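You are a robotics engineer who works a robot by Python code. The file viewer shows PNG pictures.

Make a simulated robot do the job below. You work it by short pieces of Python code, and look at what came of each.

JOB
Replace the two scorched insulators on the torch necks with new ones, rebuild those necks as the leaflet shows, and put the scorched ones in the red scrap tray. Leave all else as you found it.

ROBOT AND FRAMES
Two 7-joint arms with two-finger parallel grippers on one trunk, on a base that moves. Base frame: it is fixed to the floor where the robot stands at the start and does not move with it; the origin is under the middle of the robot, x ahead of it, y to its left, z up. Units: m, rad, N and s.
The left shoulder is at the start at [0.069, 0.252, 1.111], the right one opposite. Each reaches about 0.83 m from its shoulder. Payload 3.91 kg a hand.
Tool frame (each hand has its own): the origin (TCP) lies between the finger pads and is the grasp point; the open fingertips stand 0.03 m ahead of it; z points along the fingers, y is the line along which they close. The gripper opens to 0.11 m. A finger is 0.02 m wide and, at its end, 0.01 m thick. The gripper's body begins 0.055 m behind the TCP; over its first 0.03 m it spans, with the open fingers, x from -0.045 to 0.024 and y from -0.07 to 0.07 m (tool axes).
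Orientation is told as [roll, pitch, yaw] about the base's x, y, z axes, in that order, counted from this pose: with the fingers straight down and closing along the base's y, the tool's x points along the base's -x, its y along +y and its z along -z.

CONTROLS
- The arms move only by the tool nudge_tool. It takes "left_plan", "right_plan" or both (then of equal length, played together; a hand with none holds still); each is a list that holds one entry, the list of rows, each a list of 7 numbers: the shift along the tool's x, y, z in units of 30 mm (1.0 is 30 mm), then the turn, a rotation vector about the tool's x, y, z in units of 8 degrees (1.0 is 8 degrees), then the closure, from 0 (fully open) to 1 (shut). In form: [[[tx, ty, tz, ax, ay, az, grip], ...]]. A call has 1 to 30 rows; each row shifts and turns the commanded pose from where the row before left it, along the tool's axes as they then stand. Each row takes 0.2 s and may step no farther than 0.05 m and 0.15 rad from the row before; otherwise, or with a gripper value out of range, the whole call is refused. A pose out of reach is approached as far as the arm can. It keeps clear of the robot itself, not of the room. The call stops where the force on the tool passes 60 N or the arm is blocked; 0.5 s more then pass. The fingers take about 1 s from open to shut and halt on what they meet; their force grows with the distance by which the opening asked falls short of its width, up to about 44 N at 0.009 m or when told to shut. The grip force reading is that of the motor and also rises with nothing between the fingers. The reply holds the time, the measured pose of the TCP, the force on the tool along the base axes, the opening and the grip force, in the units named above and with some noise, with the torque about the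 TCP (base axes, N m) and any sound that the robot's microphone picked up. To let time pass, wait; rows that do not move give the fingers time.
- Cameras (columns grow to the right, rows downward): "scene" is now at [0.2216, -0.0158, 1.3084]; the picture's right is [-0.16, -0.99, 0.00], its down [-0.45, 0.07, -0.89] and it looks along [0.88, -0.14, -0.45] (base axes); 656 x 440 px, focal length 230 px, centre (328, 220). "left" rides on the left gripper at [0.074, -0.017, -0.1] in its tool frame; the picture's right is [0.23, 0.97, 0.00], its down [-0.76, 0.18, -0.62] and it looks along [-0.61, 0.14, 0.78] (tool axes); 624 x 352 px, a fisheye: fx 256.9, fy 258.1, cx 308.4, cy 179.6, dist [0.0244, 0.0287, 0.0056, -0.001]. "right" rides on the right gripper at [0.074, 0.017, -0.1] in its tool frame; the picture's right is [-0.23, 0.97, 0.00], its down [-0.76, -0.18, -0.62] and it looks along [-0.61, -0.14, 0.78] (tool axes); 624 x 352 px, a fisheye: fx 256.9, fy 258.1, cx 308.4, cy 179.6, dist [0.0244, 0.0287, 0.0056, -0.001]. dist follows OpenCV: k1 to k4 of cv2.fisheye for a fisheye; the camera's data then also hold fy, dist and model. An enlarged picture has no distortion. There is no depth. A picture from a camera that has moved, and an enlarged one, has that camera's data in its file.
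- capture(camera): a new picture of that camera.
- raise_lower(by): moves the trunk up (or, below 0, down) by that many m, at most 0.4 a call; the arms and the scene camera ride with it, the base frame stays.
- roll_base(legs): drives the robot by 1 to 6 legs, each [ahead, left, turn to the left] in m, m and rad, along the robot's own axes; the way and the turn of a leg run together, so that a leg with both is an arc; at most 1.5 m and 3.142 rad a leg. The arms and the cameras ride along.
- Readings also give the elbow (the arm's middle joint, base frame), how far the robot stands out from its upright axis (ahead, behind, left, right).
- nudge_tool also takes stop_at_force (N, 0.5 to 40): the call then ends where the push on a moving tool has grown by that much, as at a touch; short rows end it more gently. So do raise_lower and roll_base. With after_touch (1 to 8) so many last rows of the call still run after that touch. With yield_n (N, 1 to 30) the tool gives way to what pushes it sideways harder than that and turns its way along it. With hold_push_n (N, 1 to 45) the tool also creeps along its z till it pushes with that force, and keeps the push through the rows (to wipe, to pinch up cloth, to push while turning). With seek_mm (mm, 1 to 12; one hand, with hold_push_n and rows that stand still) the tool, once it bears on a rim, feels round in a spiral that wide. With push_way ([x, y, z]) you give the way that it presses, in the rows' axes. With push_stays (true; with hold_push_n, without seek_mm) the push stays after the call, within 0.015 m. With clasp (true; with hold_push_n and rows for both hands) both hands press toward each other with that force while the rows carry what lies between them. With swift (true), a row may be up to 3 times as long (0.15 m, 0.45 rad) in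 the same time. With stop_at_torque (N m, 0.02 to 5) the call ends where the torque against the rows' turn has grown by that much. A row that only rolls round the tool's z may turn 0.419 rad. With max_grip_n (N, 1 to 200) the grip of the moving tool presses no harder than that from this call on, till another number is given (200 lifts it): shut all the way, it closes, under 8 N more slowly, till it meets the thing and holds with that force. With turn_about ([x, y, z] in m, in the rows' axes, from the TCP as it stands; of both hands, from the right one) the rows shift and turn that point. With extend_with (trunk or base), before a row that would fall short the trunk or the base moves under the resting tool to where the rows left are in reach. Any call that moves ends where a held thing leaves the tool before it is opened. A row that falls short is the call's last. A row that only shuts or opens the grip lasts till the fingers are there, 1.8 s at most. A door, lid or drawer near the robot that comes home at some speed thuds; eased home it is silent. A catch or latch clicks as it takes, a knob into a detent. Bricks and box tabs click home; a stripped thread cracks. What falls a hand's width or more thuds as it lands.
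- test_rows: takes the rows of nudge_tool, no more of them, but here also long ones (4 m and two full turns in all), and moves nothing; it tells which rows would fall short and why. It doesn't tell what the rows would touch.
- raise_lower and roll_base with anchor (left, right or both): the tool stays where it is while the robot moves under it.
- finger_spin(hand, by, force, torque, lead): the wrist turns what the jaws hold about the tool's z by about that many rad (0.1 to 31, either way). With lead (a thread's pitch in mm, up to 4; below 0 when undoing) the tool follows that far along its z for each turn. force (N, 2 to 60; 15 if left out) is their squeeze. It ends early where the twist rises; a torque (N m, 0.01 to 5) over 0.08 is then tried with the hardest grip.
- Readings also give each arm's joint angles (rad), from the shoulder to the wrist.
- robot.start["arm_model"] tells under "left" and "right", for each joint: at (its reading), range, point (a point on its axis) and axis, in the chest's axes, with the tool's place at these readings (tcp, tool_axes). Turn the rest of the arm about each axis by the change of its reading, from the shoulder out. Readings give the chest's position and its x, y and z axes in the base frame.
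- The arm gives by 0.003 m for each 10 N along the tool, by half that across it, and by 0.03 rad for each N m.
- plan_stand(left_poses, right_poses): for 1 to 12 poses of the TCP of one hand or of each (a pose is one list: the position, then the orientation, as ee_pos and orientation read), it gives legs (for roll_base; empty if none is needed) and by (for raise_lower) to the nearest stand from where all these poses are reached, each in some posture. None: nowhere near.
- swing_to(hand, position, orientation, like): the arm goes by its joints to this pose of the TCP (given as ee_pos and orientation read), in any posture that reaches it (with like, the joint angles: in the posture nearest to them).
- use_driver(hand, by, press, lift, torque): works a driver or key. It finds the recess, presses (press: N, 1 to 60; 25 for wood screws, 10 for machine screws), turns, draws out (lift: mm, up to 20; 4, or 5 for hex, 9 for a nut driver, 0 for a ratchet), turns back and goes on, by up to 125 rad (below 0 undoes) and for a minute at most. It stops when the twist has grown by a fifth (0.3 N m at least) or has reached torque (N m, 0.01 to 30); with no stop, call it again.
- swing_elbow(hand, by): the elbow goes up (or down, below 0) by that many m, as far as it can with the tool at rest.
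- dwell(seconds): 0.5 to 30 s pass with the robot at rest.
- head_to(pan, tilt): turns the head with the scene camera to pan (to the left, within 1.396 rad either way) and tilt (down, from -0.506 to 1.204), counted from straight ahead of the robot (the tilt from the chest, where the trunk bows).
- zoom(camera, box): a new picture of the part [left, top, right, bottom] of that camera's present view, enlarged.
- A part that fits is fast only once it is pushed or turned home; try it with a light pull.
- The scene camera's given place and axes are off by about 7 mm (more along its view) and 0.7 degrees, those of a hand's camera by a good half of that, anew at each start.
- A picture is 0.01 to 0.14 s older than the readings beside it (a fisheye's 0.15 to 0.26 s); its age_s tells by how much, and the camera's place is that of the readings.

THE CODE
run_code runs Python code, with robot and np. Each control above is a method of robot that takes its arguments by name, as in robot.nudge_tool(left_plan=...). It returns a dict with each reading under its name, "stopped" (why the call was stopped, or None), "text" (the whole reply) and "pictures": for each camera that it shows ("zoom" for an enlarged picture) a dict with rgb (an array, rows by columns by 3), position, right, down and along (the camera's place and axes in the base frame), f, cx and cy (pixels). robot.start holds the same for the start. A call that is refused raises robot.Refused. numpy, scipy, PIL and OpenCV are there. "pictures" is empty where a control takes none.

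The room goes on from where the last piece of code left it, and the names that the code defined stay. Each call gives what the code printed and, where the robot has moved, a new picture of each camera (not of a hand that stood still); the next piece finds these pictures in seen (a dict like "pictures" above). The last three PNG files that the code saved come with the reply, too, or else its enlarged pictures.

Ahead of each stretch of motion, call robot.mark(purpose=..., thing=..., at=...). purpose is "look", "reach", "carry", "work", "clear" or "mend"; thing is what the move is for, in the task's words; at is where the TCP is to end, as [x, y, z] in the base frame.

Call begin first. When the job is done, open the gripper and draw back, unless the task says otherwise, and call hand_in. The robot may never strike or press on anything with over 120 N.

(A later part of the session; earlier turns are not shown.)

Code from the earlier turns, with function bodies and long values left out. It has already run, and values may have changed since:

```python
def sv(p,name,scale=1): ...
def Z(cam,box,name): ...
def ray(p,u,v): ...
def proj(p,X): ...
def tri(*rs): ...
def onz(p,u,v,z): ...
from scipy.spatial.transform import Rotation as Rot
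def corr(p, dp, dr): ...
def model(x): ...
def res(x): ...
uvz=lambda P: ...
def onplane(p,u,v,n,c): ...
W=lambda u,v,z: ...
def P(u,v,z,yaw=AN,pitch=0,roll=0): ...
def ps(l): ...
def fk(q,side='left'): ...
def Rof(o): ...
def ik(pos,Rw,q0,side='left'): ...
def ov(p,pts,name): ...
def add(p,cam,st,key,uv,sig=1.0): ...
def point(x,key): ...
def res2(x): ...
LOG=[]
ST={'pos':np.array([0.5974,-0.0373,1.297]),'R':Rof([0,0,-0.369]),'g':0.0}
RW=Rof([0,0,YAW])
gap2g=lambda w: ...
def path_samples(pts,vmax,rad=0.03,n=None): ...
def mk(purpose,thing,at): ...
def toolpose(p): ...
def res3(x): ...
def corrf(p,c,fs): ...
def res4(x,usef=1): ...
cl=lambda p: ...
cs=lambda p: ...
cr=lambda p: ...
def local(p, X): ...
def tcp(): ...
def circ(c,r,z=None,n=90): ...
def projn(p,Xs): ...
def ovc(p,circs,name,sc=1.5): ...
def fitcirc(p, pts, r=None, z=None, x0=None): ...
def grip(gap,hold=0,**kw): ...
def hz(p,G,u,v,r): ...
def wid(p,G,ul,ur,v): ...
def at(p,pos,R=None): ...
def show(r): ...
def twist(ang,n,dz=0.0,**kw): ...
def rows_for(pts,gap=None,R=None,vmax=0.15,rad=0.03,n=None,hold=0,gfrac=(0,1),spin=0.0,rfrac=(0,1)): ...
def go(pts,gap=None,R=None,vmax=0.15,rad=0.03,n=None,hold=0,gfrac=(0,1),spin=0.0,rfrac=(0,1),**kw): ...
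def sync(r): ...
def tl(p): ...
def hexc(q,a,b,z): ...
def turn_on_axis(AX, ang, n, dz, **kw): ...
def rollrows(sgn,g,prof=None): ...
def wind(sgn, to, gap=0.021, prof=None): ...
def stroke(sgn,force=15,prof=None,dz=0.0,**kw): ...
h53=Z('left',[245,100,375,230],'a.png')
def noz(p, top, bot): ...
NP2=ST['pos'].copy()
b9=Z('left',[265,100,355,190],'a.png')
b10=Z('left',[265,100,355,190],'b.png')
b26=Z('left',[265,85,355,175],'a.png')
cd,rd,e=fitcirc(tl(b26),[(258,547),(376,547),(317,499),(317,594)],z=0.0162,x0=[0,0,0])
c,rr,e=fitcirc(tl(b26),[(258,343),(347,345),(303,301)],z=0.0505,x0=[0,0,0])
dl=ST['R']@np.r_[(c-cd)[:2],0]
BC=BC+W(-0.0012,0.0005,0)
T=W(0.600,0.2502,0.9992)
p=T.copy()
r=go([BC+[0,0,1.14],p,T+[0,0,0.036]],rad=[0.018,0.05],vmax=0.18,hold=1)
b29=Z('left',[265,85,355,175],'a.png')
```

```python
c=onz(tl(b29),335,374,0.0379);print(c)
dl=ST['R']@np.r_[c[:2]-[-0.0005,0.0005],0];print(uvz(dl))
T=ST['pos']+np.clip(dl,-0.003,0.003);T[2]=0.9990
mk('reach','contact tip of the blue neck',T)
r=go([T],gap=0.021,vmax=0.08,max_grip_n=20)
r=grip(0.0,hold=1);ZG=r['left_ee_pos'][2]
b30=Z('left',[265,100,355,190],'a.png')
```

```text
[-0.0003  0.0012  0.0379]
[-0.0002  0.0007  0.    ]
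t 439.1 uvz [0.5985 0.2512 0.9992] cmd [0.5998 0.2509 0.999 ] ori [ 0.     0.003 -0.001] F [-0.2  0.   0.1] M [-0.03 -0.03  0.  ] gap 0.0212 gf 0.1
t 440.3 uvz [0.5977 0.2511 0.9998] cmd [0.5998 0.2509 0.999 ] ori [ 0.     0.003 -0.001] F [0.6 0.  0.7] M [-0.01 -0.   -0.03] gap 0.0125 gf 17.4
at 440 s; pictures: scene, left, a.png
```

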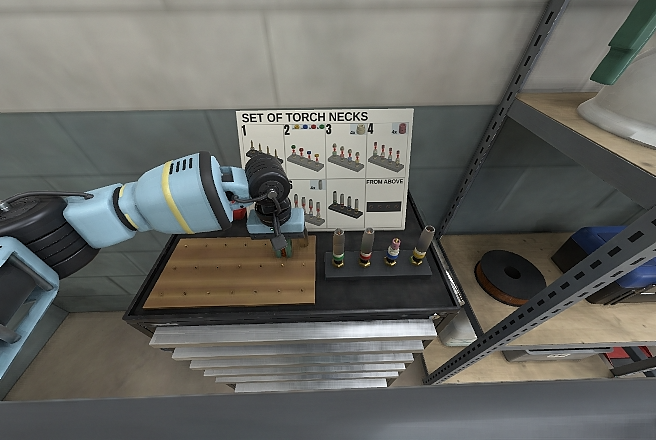

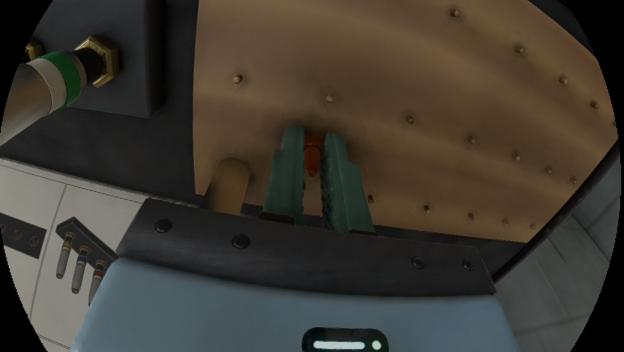

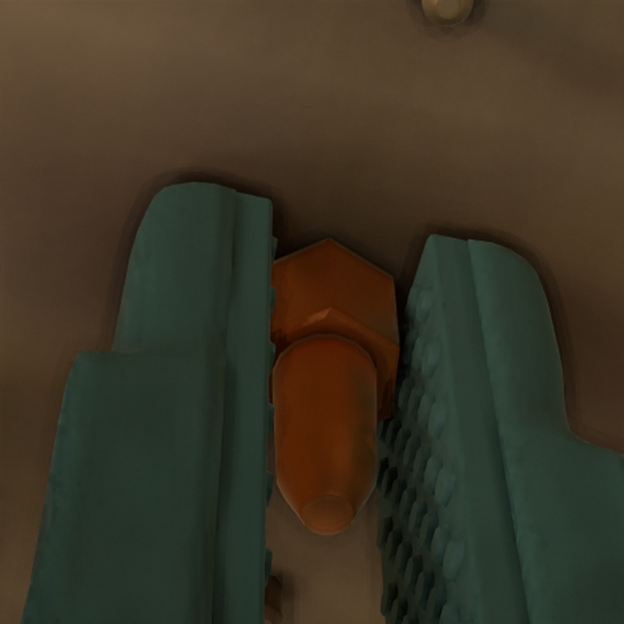

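```python
BA=W(0.5612,0.0020,0)
mk('carry','contact tip of the blue neck',BA+[0,0,1.089])
p=ST['pos'].copy();p[2]=1.145
r=go([p,BA+[0,0,1.145],BA+[0,0,1.0995]],spin=4.538,rfrac=(0.28,0.9),n=25,rad=[0.045,0.018],swift=True,hold=2);print(r['left_joint angles'],r['left_elbow'])
b31=Z('left',[265,100,355,190],'a.png')
b32=Z('left',[275,105,345,190],'b.png')
```

```text
t 445.8 uvz [0.5581 0.0042 1.1004] cmd [0.5612 0.002  1.0995] ori [ 0.005  0.    -1.746] F [-0.9 -0.2  0.7] M [-0.02  0.02  0.  ] gap 0.0125 gf 17.6
[1.944, -0.223, -1.635, 1.169, -1.386, 1.539, 2.782] [0.5506, 0.1141, 1.2928]
at 446 s; pictures: scene, left, a.png, b.png
```

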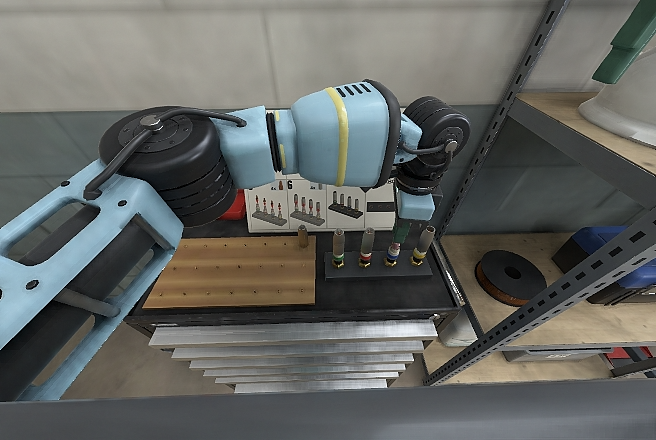

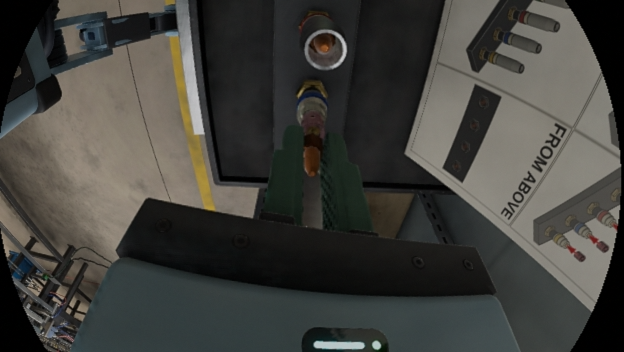

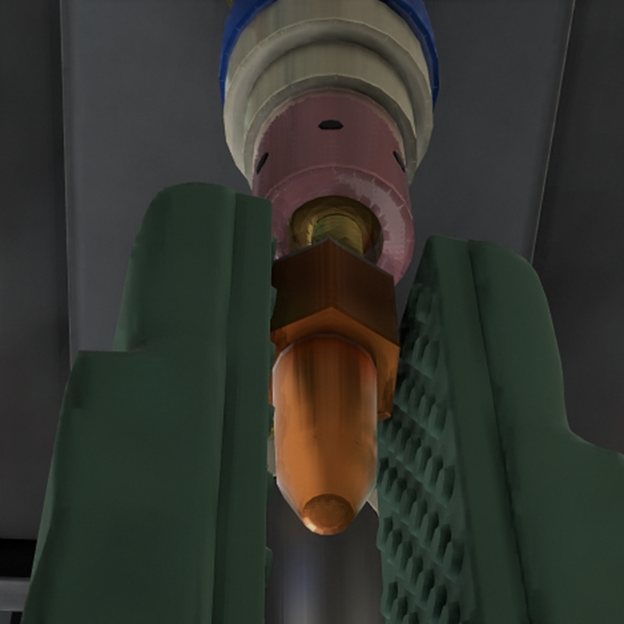

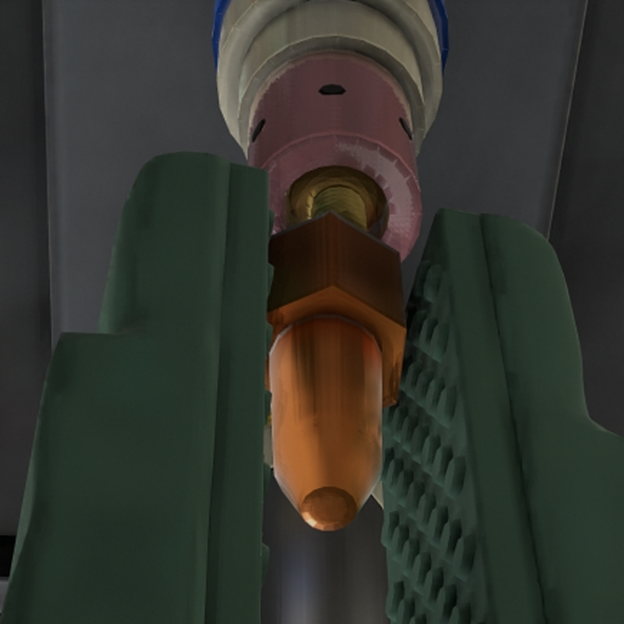

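```python
q=tl(b32)
ct,L=hexc(q,(330,212),(399,252),0.0338);
A=onz(q,330,212,0.0338);Bq=onz(q,399,252,0.0338);m=(A+Bq)/2;d=Bq-A;n=np.array([-d[1],d[0],0])/np.linalg.norm(d);n=-n if n[0]>0 else n
print('tip bottom',ct,L,'top',onz(q,328,507,0.0018))
c,rr,e=fitcirc(q,[(312,208),(366,209),(339,184)],z=0.0475,x0=[0,0,0]);print('stud',c,rr)
print('dif top',fitcirc(q,[(335,133),(421,212),(275,155),(395,158),(410,255)],z=1.1-1.0522,x0=[0,0,0]))
print('b10 dif top',fitcirc(tl(b10),[(328,180),(411,255),(280,196),(385,202)],z=1.0956-1.0522,x0=[0,0,0]),hexc(tl(b10),(329,240),(394,278),0.0333))
print('b9 dif top',fitcirc(tl(b9),[(320,217),(408,285),(275,232),(380,240)],z=1.088-1.0522,x0=[0,0,0]))
```

```text
tip bottom [-0.0021  0.0005  0.0338] 0.006978049751329038 top [-0.0016  0.0001  0.0018]
stud [-0.0018  0.002   0.0475] 0.002466226848638254
dif top (array([-0.003 ,  0.0016,  0.0478]), np.float64(0.008219066719749781), np.float64(0.00016541211145550128))
b10 dif top (array([-0.0021,  0.0011,  0.0434]), np.float64(0.007948377821606827), np.float64(0.00011363857930166837)) (array([-0.0021,  0.0005,  0.0333]), np.float64(0.007071350129282891))
b9 dif top (array([-0.0023,  0.0003,  0.0358]), np.float64(0.00800412714725769), np.float64(0.00016824209505816694))
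at 446 s; pictures: none, as the robot has not moved
```

```python
dl=ST['R']@np.array([0.0002,0.0013,0]);BA=BA+dl*[1,1,0];print(uvz(BA))
r=go([BA+[0,0,1.098],BA+[0,0,1.085]],rad=0.001,n=7,stop_at_force=3)
if r['stopped']: ST['pos']=BA+[0,0,r['left_ee_pos'][2]]
b33=Z('left',[275,105,345,190],'a.png')
```

```text
[0.5625 0.002  0.    ]
t 447.6 uvz [0.5608 0.0037 1.0901] cmd [0.5608 0.0037 1.0901] ori [ 0.005  0.001 -1.748] F [-0.9 -0.1 -0.4] M [0.02 0.02 0.04] gap 0.0125 gf 17.7
    ["stopped in row 6 (left hand): the force on the tool changed by as much as was asked; the commanded pose now lies on the row's line, as far along as the tool got"]
at 448 s; pictures: scene, left, a.png
```

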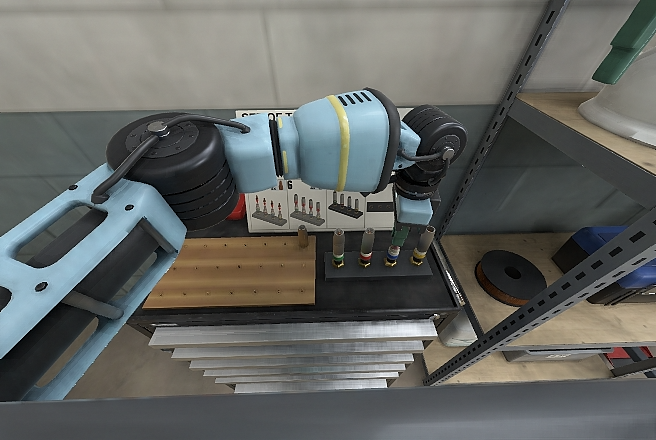

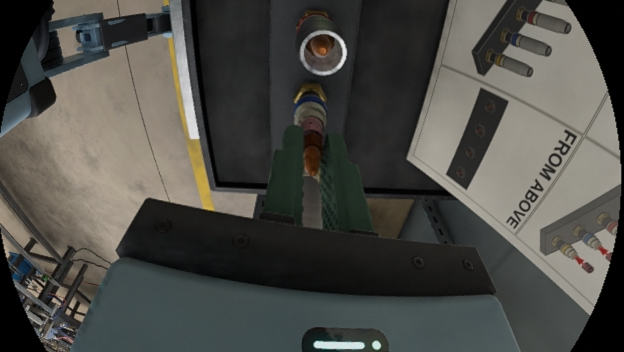

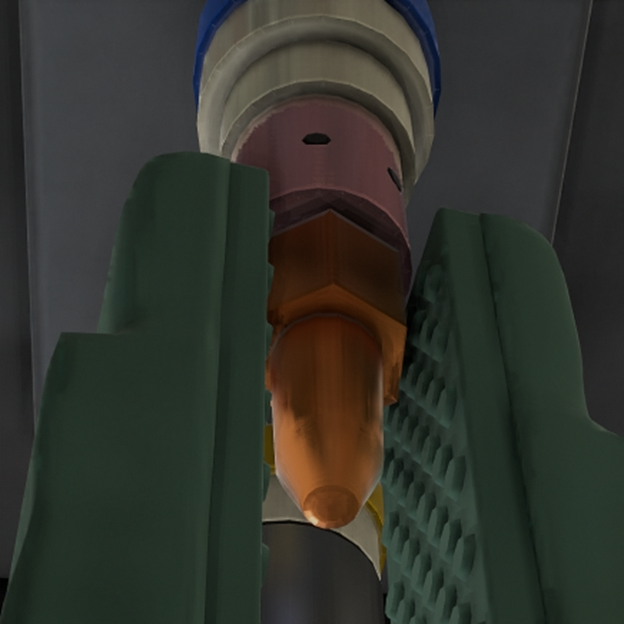

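```python
mk('work','contact tip of the blue neck',BA+[0,0,1.085])
r=stroke(+1,force=20,dz=-0.0018,stop_at_torque=0.12)
b34=Z('left',[275,105,345,190],'a.png')
BA=W(0.5617,0.0020,0)
for i,nm in enumerate('bbc'):
    if r['stopped'] or np.linalg.norm(r['left_wrist_force'])>12:break
    r=wind(-1,BA+[0,0,min(ST['pos'][2],1.0880)])
    r=stroke(+1,force=20,dz=-0.0009,stop_at_torque=0.12)
    b35=Z('left',[275,105,345,190],nm+'.png')
```

```text
t 451.4 uvz [0.5603 0.0035 1.0892] cmd [0.5625 0.002  1.0883] ori [ 0.    -0.002 -1.048] F [ 0.4  0.3 -0.5] M [ 0.04  0.03 -0.01] gap 0.0125 gf 17.2
t 455.5 uvz [0.558  0.0032 1.0901] cmd [0.5617 0.002  1.088 ] ori [ 0.003  0.006 -1.747] F [ 0.4 -0.9  0.1] M [ 0.   -0.03  0.  ] gap 0.0215 gf 0.0
t 460.0 uvz [0.5603 0.0043 1.0893] cmd [0.5617 0.002  1.0871] ori [ 0.005 -0.002 -1.05 ] F [ 4.4 -0.9  2.1] M [-0.05 -0.17 -0.01] gap 0.0122 gf 20.8
t 464.5 uvz [0.5583 0.003  1.0873] cmd [0.5617 0.002  1.0871] ori [ 0.001  0.003 -1.747] F [ 1.2  0.3 -0.1] M [ 0.02 -0.    0.02] gap 0.0211 gf 0.0
t 468.9 uvz [0.56   0.005  1.0865] cmd [0.5617 0.002  1.0862] ori [-0.001 -0.005 -1.052] F [2.8 0.1 2.4] M [-0.01  0.02  0.02] gap 0.0123 gf 21.4
t 473.0 uvz [0.56   0.0042 1.0869] cmd [0.5617 0.002  1.0862] ori [ 0.002  0.002 -1.744] F [-0.1 -0.6  0.4] M [ 0.01  0.   -0.01] gap 0.0212 gf 0.0
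t 477.2 uvz [0.5597 0.0043 1.0855] cmd [0.5617 0.002  1.0853] ori [ 0.003 -0.005 -1.044] F [3.  0.6 2.7] M [-0.04  0.01  0.04] gap 0.0122 gf 21.6
at 477 s; pictures: scene, left, a.png, b.png, c.png
```

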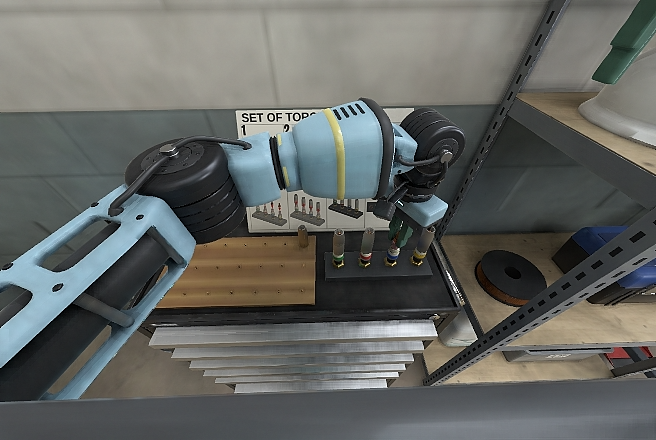

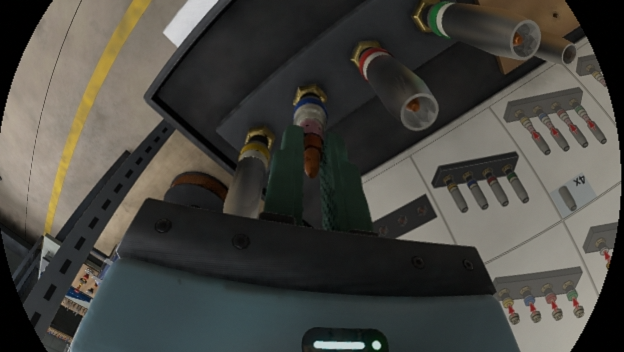

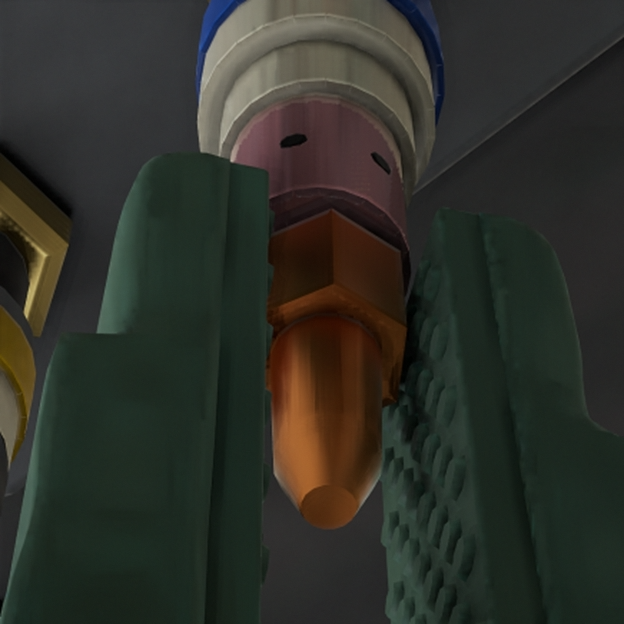

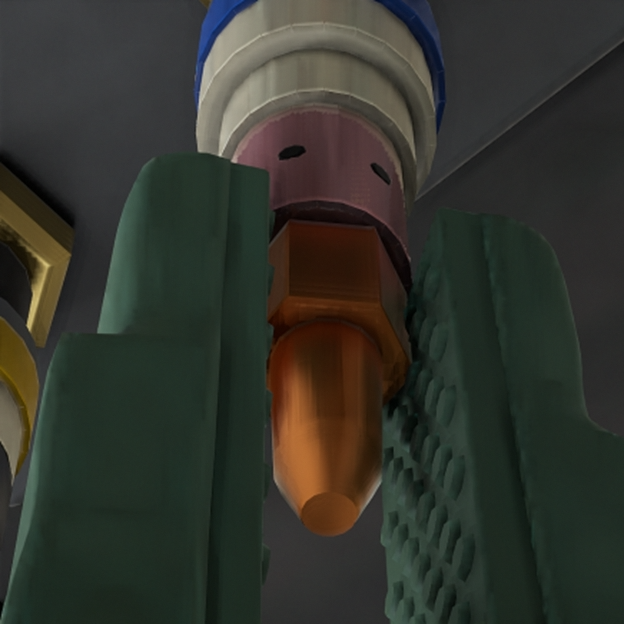

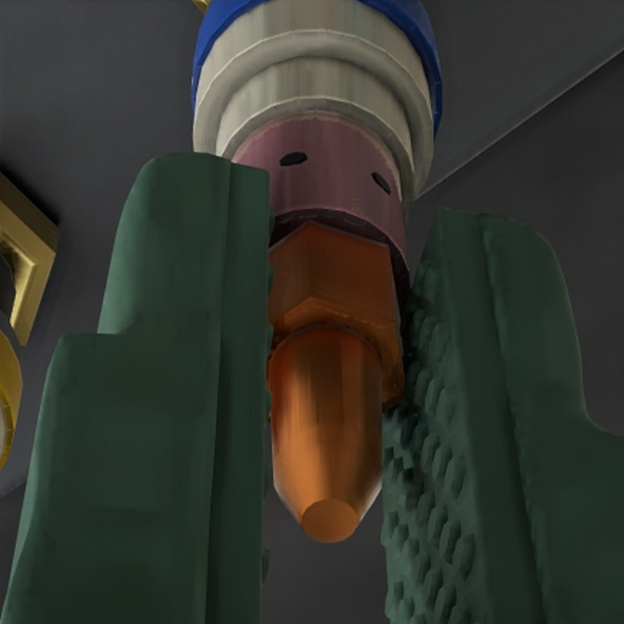

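```python
BA=W(0.5620,0.0020,0)
r=wind(-1,BA+[0,0,1.0853])
b36=Z('left',[265,100,355,190],'a.png')
r=stroke(+1,force=200,prof=np.array([0.15]+[0.25]*21+[0.185]),dz=-0.0005,stop_at_torque=0.15);print(r['left_joint angles'])
b37=Z('left',[265,100,355,190],'b.png')
```

```text
t 481.3 uvz [0.5587 0.0036 1.0855] cmd [0.562  0.002  1.0853] ori [ 0.002  0.002 -1.747] F [ 0.3 -0.4 -0.2] M [-0.02  0.02  0.03] gap 0.0213 gf 0.0
t 487.4 uvz [0.5608 0.0033 1.0853] cmd [0.562  0.002  1.0848] ori [-0.004  0.002  1.346] F [ 2.5 -0.3 -0.1] M [ 0.01 -0.04 -0.05] gap 0.0122 gf 44.2
    ['stopped in row 16 (left hand): the torque grew by the amount asked; the commanded pose is now the measured one']
[1.857, -0.225, -1.569, 1.166, -1.499, 1.583, -0.4]
at 487 s; pictures: scene, left, a.png, b.png
```

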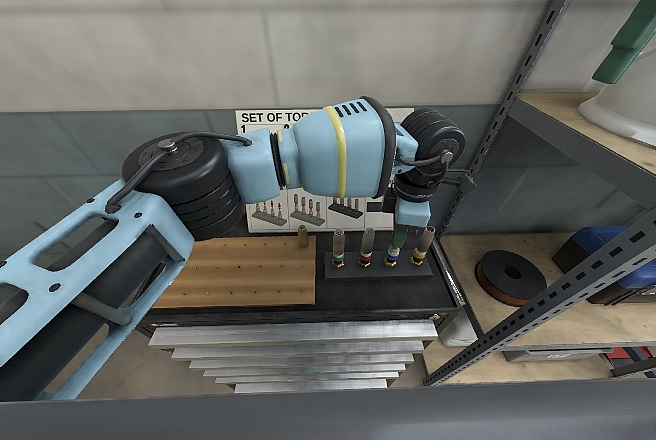

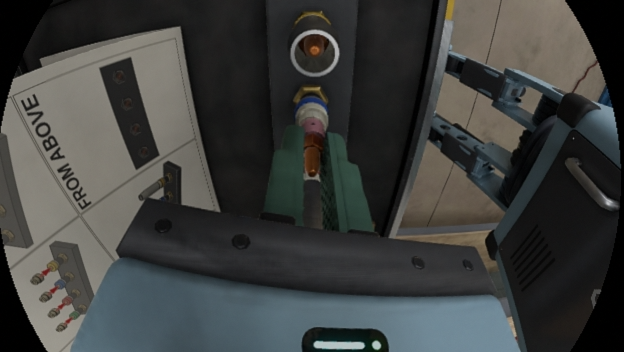

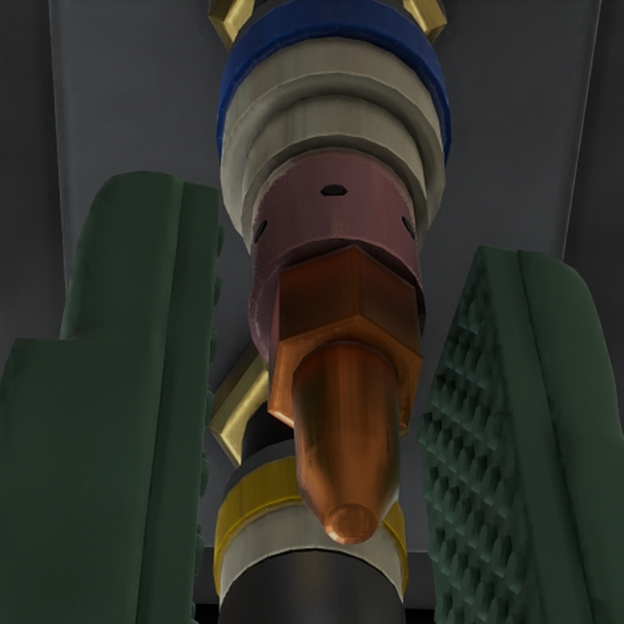

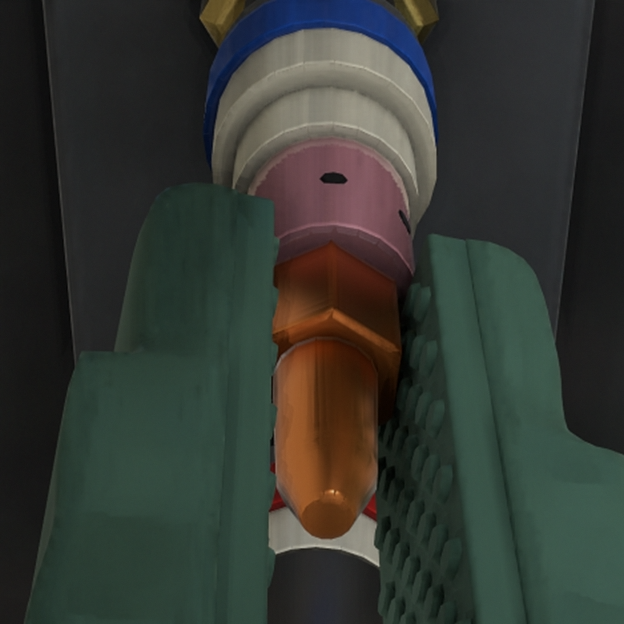

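```python
sync(LOG[-1])
r=twist(1.05,11,stop_at_torque=0.3);print(r['left_joint angles'])
b38=Z('left',[265,100,355,190],'a.png')
```

```text
t 490.7 uvz [0.5605 0.0034 1.0852] cmd [0.5608 0.0033 1.0853] ori [-0.007 -0.003  0.304] F [ 0.7 -2.5  0.2] M [0.03 0.02 0.18] gap 0.0123 gf 43.8
[1.845, -0.223, -1.553, 1.169, -1.515, 1.592, -1.442]
at 491 s; pictures: scene, left, a.png
```

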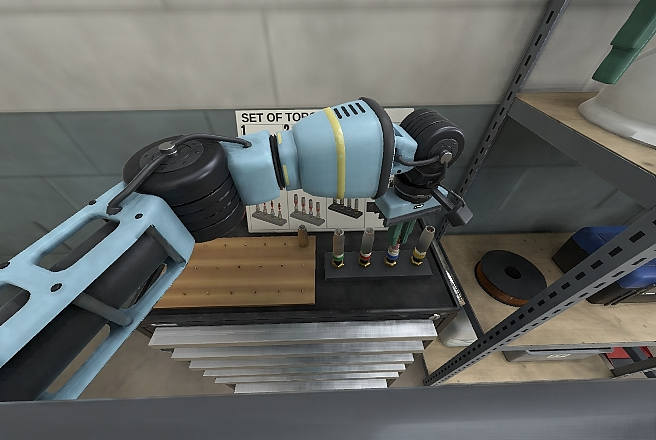

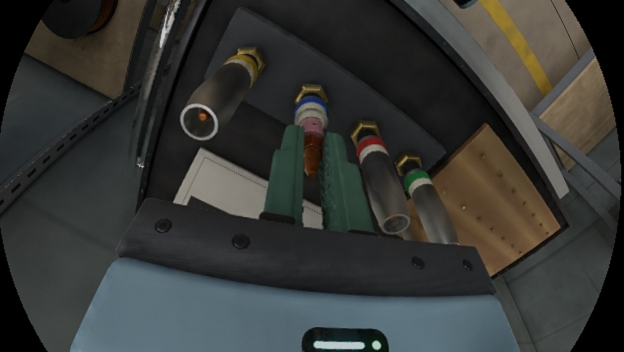

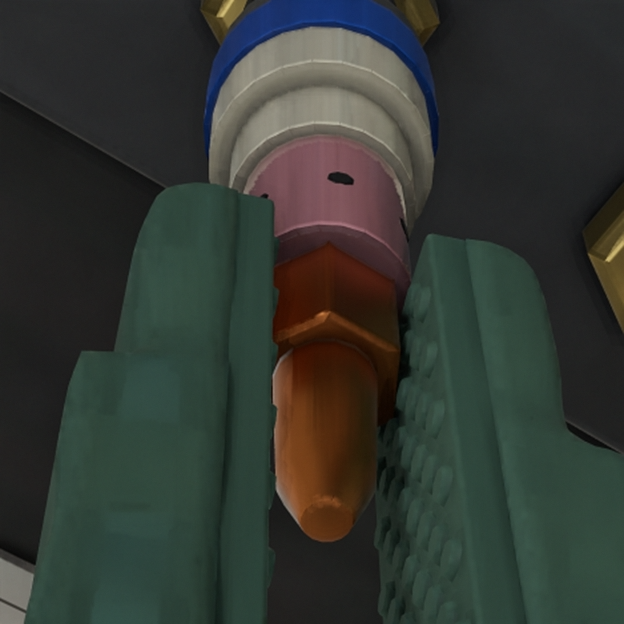

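```python
mk('clear','contact tip of the blue neck',BA+[0,0,1.14])
r=grip(0.026)
T=NP2+W(-0.001,0.0005,0)
mk('reach','nozzle of the blue neck',T)
p=ST['pos'].copy();p[2]=1.14
r=go([p,T+[0,0,0.129],T+[0,0,0.058]],R=RW,gap=0.036,gfrac=(0.2,0.7),rad=[0.018,0.04],vmax=0.17,max_grip_n=30,hold=1)
b39=Z('left',[265,95,355,185],'a.png')
w7=Z('scene',[370,205,440,275],'b.png')
w8=Z('scene',[325,220,385,270],'c.png')
```

```text
t 491.2 uvz [0.5591 0.0048 1.0853] cmd [0.5608 0.0033 1.0853] ori [-0.007 -0.004  0.29 ] F [ 0.5 -0.9 -0.1] M [-0.   -0.04  0.01] gap 0.0261 gf 0.0
t 494.5 uvz [0.6329 0.2071 1.0711] cmd [0.6325 0.205  1.069 ] ori [ 0.002 -0.002  0.006] F [-0.3 -0.6  0.6] M [-0.02 -0.02  0.  ] gap 0.036 gf 0.1
at 495 s; pictures: scene, left, a.png, b.png, c.png
```

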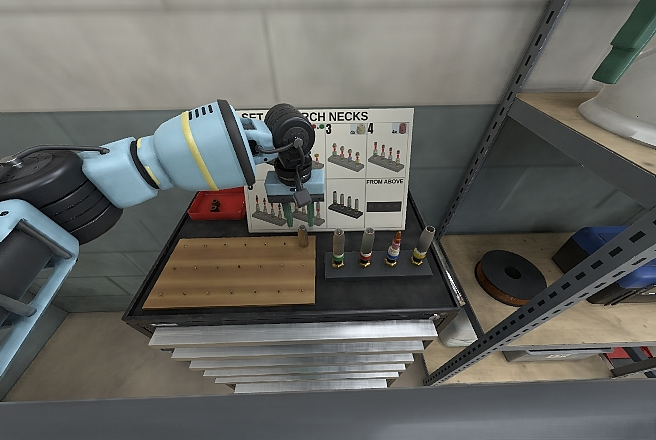

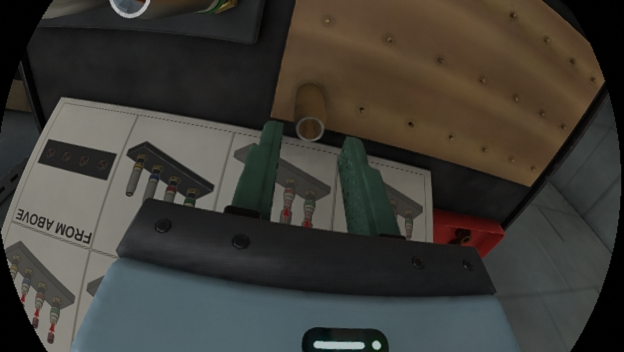

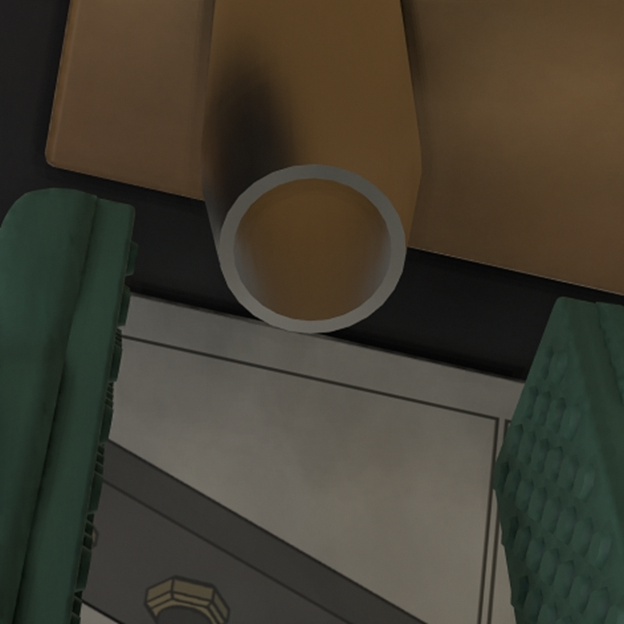

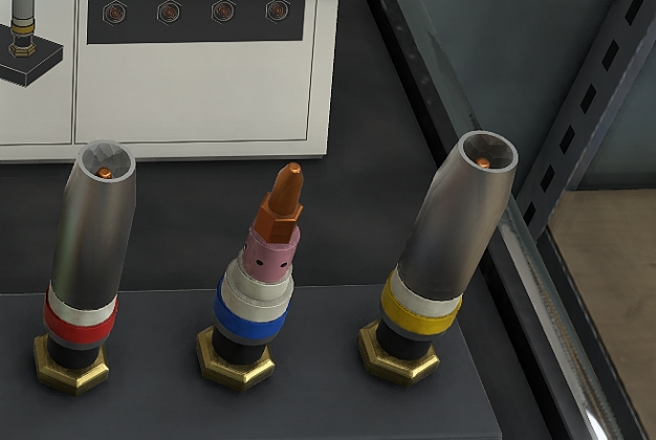

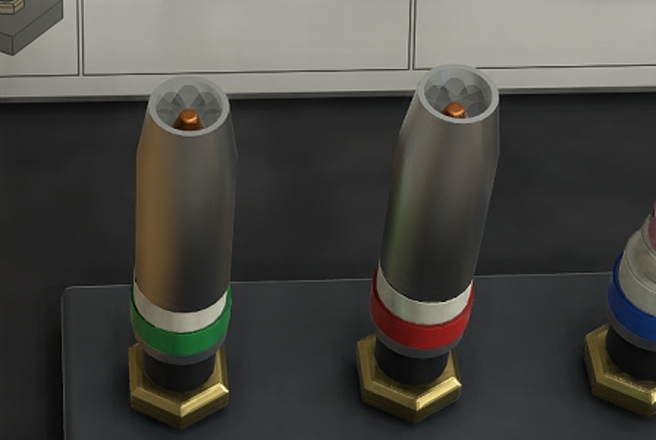

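```python
c,rr,e=fitcirc(tl(b39),[(219,248),(407,248),(313,164),(313,333)],z=0.042,x0=[0,0,0]);print(c,rr,e)
dl=ST['R']@np.r_[c[:2]-[-0.0012,0.0004],0];print(uvz(dl))
T=ST['pos']+np.clip(dl,-0.005,0.005);T[2]=1.0095
mk('reach','nozzle of the blue neck',T)
r=go([T],gap=0.031,vmax=0.1,max_grip_n=200)
r=grip(0.0);ZN=r['left_ee_pos'][2]
b40=Z('left',[245,100,375,230],'b.png')
assert 0.02<r['left_finger_gap']<0.025
BC=W(0.5600,0.0010,0)
mk('carry','nozzle of the blue neck',BC+[0,0,1.071])
p=ST['pos'].copy();p[2]=1.158
r=go([p,BC+[0,0,1.158],BC+[0,0,1.119]],rad=[0.045,0.016],vmax=0.16,hold=2)
b41=Z('left',[265,70,355,160],'a.png')
```

```text
[ 0.0025 -0.0015  0.042 ] 0.008831976383640219 2.1759737226637044e-05
[-0.0037 -0.0019 -0.    ]
t 496.2 uvz [0.6291 0.2035 1.0085] cmd [0.6288 0.2031 1.0095] ori [0.002 0.    0.006] F [-0.3  0.4  0. ] M [-0.01 -0.04  0.02] gap 0.0315 gf 0.1
t 496.8 uvz [0.6292 0.2036 1.0086] cmd [0.6288 0.2031 1.0095] ori [0.002 0.    0.006] F [-0.  -0.5  0.7] M [ 0.04 -0.03 -0.01] gap 0.0229 gf 43.7
t 501.1 uvz [0.5575 0.0005 1.1203] cmd [0.56  0.001 1.119] ori [0.002 0.    0.006] F [ 0.3  0.8 -0.1] M [ 0.   -0.03  0.01] gap 0.0227 gf 43.7
at 501 s; pictures: scene, left, b.png, a.png
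```

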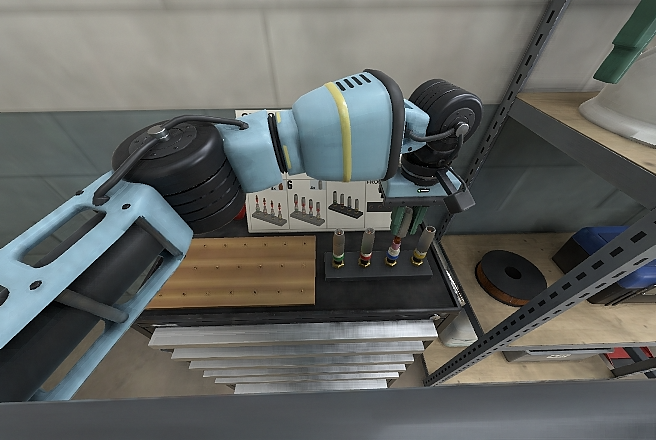

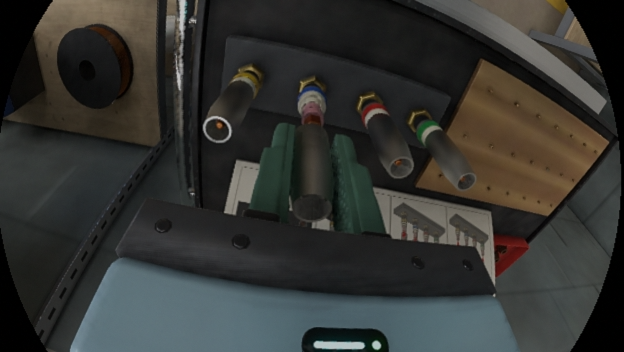

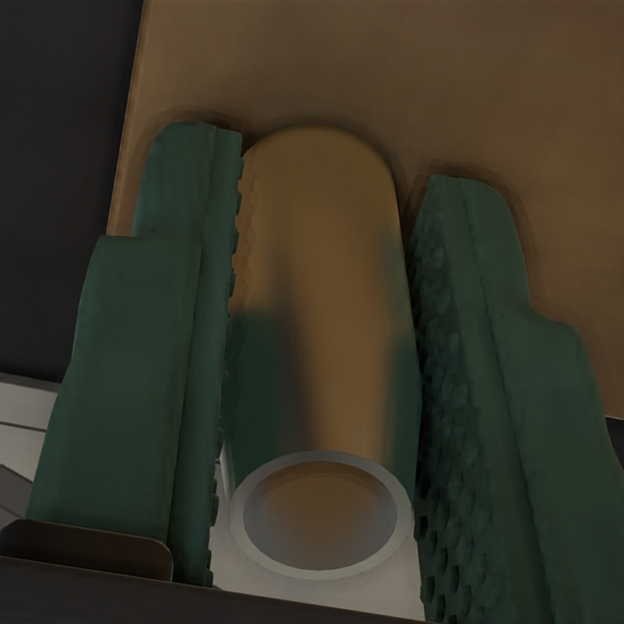

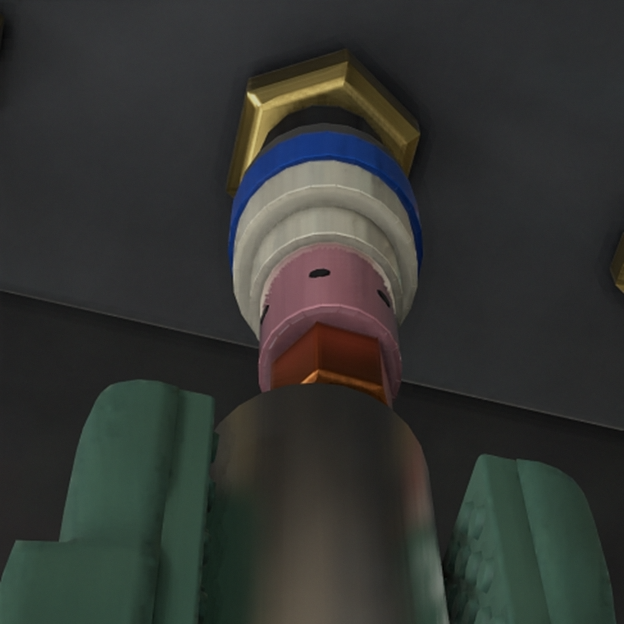

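```python
q=tl(b41);zt=1.120
n0,_=noz(b40,[(229,514),(414,514),(321,450),(321,579)],[(316,126),(257,148),(377,152)]);print('nozzle by both rims',n0,_)
zb=n0[2]+0.063
cn=fitcirc(q,[(320,383),(240,410),(398,412),(216,440),(422,447)],z=zb,x0=[0,0,0]);print('nozzle bottom',cn)
cf=fitcirc(q,[(326,184),(232,270),(418,272),(260,210),(392,212)],z=zt-1.0257,x0=[0,0,0]);print('flange top',cf)
cst=fitcirc(q,[(326,234),(249,300),(404,302),(272,254),(380,255)],z=zt-1.0338,x0=[0,0,0]);print('step top',cst)
print('dif top',fitcirc(q,[(331,305),(258,365),(402,367),(283,322),(380,324)],z=zt-1.0522,x0=[0,0,0]))
print('green for reference',noz(h53,[(235,474),(418,474),(327,406),(327,540)],[(320,96),(260,118),(380,122)]))
ovc(q,[circ(cn[0],0.0115),circ(cf[0],0.0115),circ(cst[0],0.0093)],'a.png')
```

```text
nozzle by both rims [-0.0052  0.0006 -0.02  ] 0.00016139587174556803
nozzle bottom (array([-0.0045,  0.0006,  0.043 ]), np.float64(0.011229270110557809), np.float64(4.37630522587204e-05))
flange top (array([-0.0038,  0.002 ,  0.0943]), np.float64(0.011581851696799463), np.float64(6.389808783188212e-05))
step top (array([-0.0045,  0.0022,  0.0862]), np.float64(0.00942511584484924), np.float64(8.7784809756946e-05))
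dif top (array([-0.004 ,  0.0022,  0.0678]), np.float64(0.008104087094684425), np.float64(4.278813421386245e-05))
green for reference (array([-0.002 ,  0.0004, -0.0173]), np.float64(9.836629838984659e-05))
at 501 s; pictures: a.png
```

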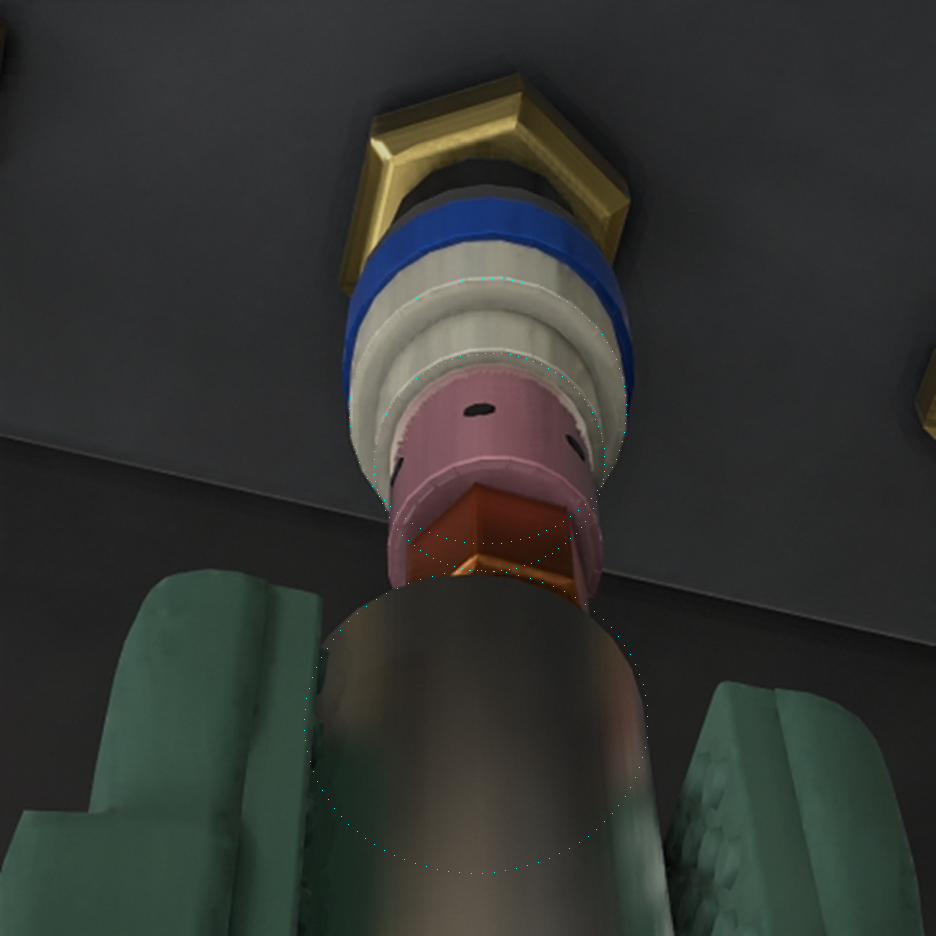

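```python
BC=BC+W(-0.0007,0.0013,0)
mk('work','nozzle of the blue neck',BC+[0,0,1.0687])
r=go([BC+[0,0,1.113],BC+[0,0,1.0635]],rad=0.003,n=12,hold=2,stop_at_force=22)
if r['stopped']: ST['pos']=BC+[0,0,r['left_ee_pos'][2]]
b42=Z('left',[245,100,375,230],'a.png')
w=Z('scene',[370,215,430,275],'b.png')
```

```text
t 503.6 uvz [0.5589 0.0034 1.095 ] cmd [0.5589 0.0034 1.095 ] ori [0.002 0.    0.006] F [ 0.2  0.6 -1. ] M [-0.01 -0.01  0.02] gap 0.0227 gf 44.4
    ["stopped in row 8 (left hand): the force on the tool changed by as much as was asked; the commanded pose now lies on the row's line, as far along as the tool got"]
at 504 s; pictures: scene, left, a.png, b.png
```

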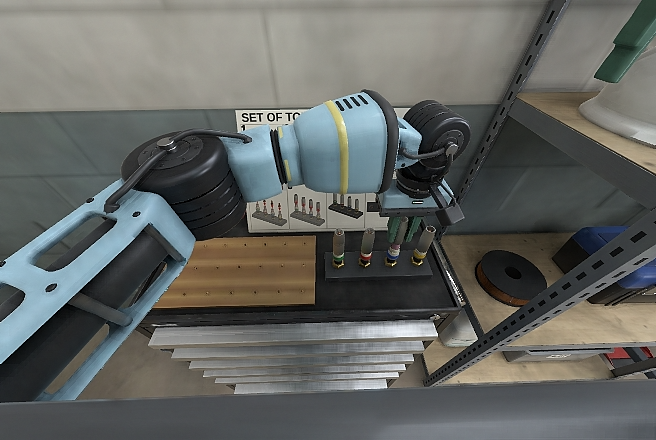

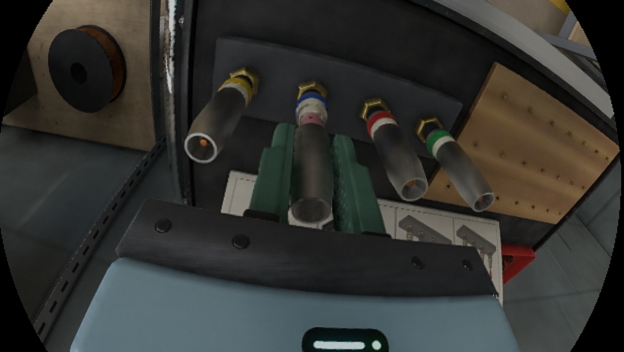

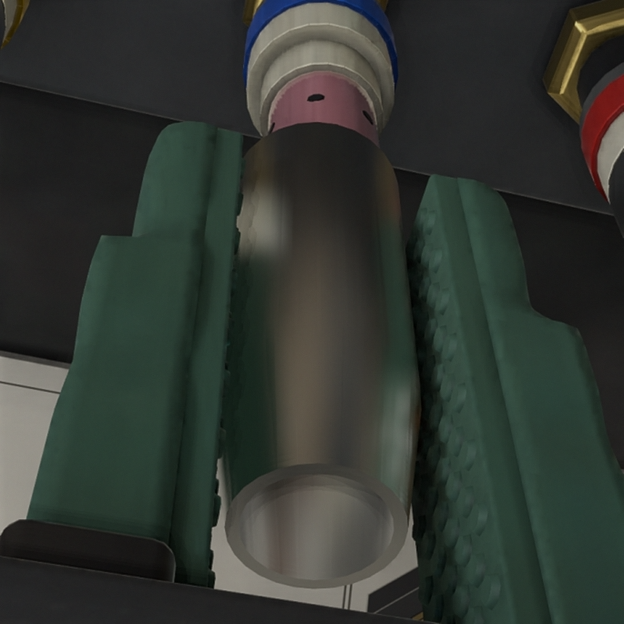

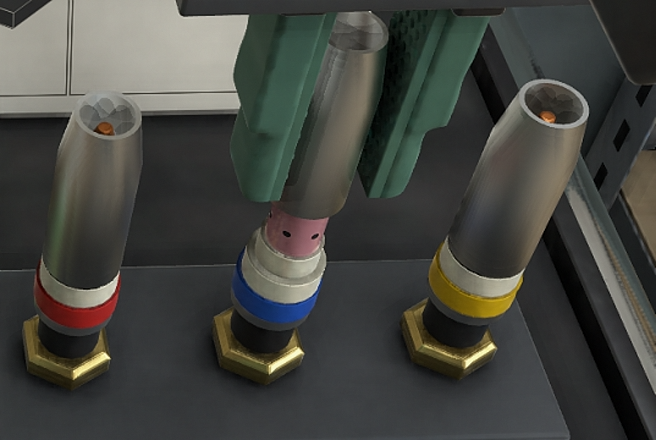

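```python
b43=Z('left',[280,85,345,150],'a.png')
q=tl(b42)
print('top now',fitcirc(q,[(225,526),(410,526),(317,464),(317,589)],z=-0.020,x0=[0,0,0]),'before',fitcirc(tl(b40),[(229,514),(414,514),(321,450),(321,579)],z=-0.020,x0=[0,0,0]))
print('by size now',fitcirc(q,[(225,526),(410,526),(317,464),(317,589)],r=0.0091,x0=[0,0,-0.02]),'before',fitcirc(tl(b40),[(229,514),(414,514),(321,450),(321,579)],r=0.0091,x0=[0,0,-0.02]))
b44=Z('right',[405,20,455,70],'b.png')
```

```text
top now (array([-0.0069,  0.0007, -0.02  ]), np.float64(0.009141390818924363), np.float64(0.00019307565765679796)) before (array([-0.0051,  0.0006, -0.02  ]), np.float64(0.00916161646575278), np.float64(8.555862832207439e-05))
by size now (array([-0.0064,  0.0005, -0.0204]), 0.0091, np.float64(0.0001956116727483137)) before (array([-0.0046,  0.0005, -0.0206]), 0.0091, np.float64(8.565363234455149e-05))
at 504 s; pictures: a.png, b.png
```

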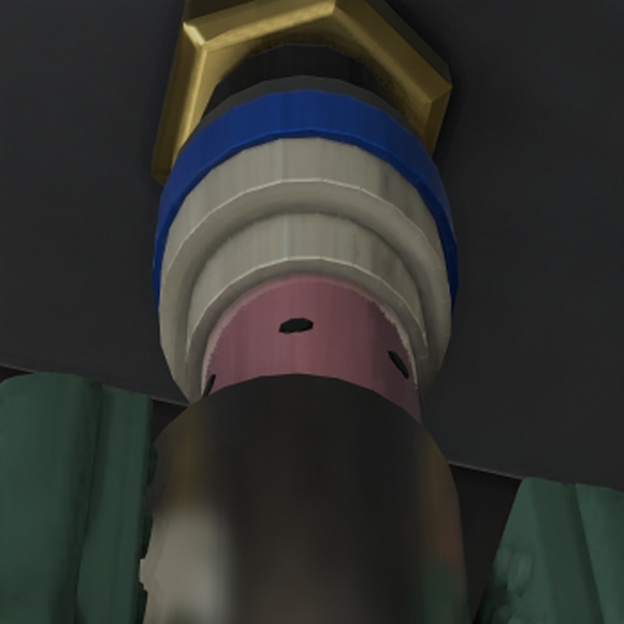

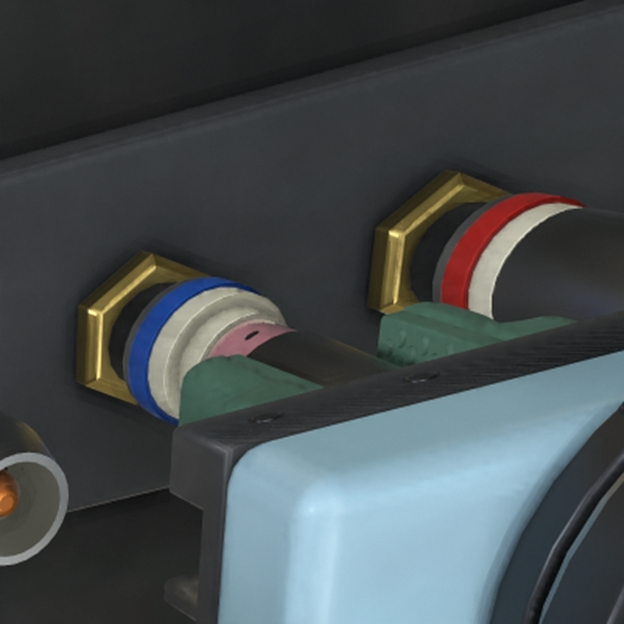

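```python
q=tl(b43)
for zb in (0.0418,0.0428):
    cn=fitcirc(q,[(300,374),(200,402),(400,407),(160,435),(440,452),(458,500)],z=zb,x0=[0,0,0]);print('nozzle bottom',cn)
    cf=fitcirc(q,[(305,179),(160,310),(452,312),(200,220),(410,222)],z=zb+0.0265,x0=[0,0,0]);print('flange top',cf)
    cst=fitcirc(q,[(306,257),(186,360),(428,365),(225,285),(390,287)],z=zb+0.0184,x0=[0,0,0]);print('step top',cst)
    cdb=fitcirc(q,[(308,274),(203,360),(415,365),(240,297),(380,298)],z=zb+0.0184,x0=[0,0,0]);print('dif bottom',cdb)
ovc(q,[circ(cn[0],cn[1]),circ(cn[0],0.0094),circ(cdb[0],0.008),circ(cdb[0],0.008,zb)],'a.png')
```

```text
nozzle bottom (array([-0.0043,  0.0004,  0.0418]), np.float64(0.01173411782260179), np.float64(6.64073614335299e-05))
flange top (array([-0.0008,  0.0007,  0.0683]), np.float64(0.011563122024743282), np.float64(0.00011938379255123713))
step top (array([-0.0012,  0.0008,  0.0602]), np.float64(0.009288763622551764), np.float64(7.233704814285473e-05))
dif bottom (array([-0.0014,  0.0011,  0.0602]), np.float64(0.008169479725058002), np.float64(2.4630345737288936e-05))
nozzle bottom (array([-0.0048,  0.0006,  0.0428]), np.float64(0.01181492354038839), np.float64(6.686465742783594e-05))
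flange top (array([-0.0013,  0.0009,  0.0693]), np.float64(0.011630460691360605), np.float64(0.0001200789129176226))
step top (array([-0.0017,  0.001 ,  0.0612]), np.float64(0.00934553595582082), np.float64(7.277849896273995e-05))
dif bottom (array([-0.0018,  0.0012,  0.0612]), np.float64(0.008219411621467096), np.float64(2.4780471201614473e-05))
at 504 s; pictures: a.png
```

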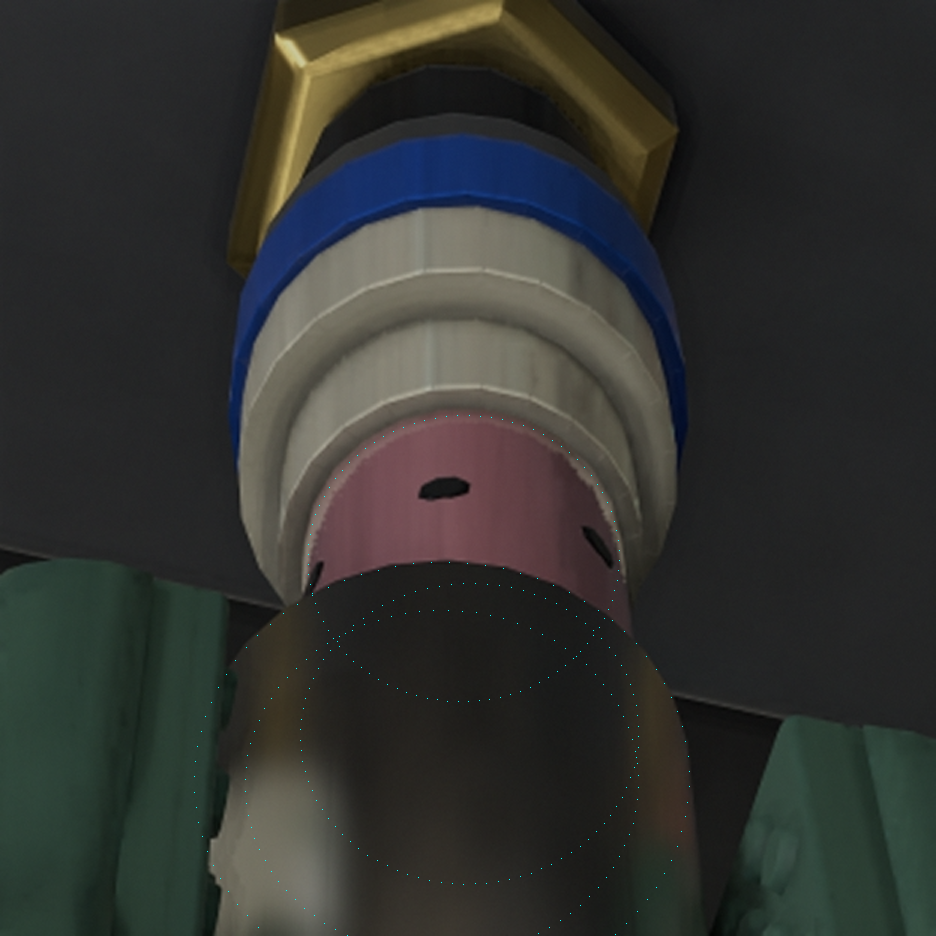

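```python
m=np.array([-0.0045,0.0005,0.0425])
mouth=ST['pos']+ST['R']@m+ST['R']@np.array([0.0030,0.0004,0])+[0,0,0.001]
Rn=ST['R']@Rot.from_rotvec([0,-0.031,0]).as_matrix()
T=mouth-Rn@m;print(uvz(T))
mk('mend','nozzle of the blue neck',T)
r=go([T],R=Rn,n=3,hold=1)
b45=Z('left',[280,85,345,150],'a.png')
b46=Z('left',[245,100,375,230],'b.png')
```

```text
[0.555  0.0027 1.0958]
t 504.4 uvz [0.5548 0.003  1.0958] cmd [0.555  0.0027 1.0958] ori [ 0.    -0.034  0.004] F [ 0.3  0.  -0.7] M [-0.01 -0.01 -0.02] gap 0.0227 gf 43.9
at 504 s; pictures: scene, left, a.png, b.png
```

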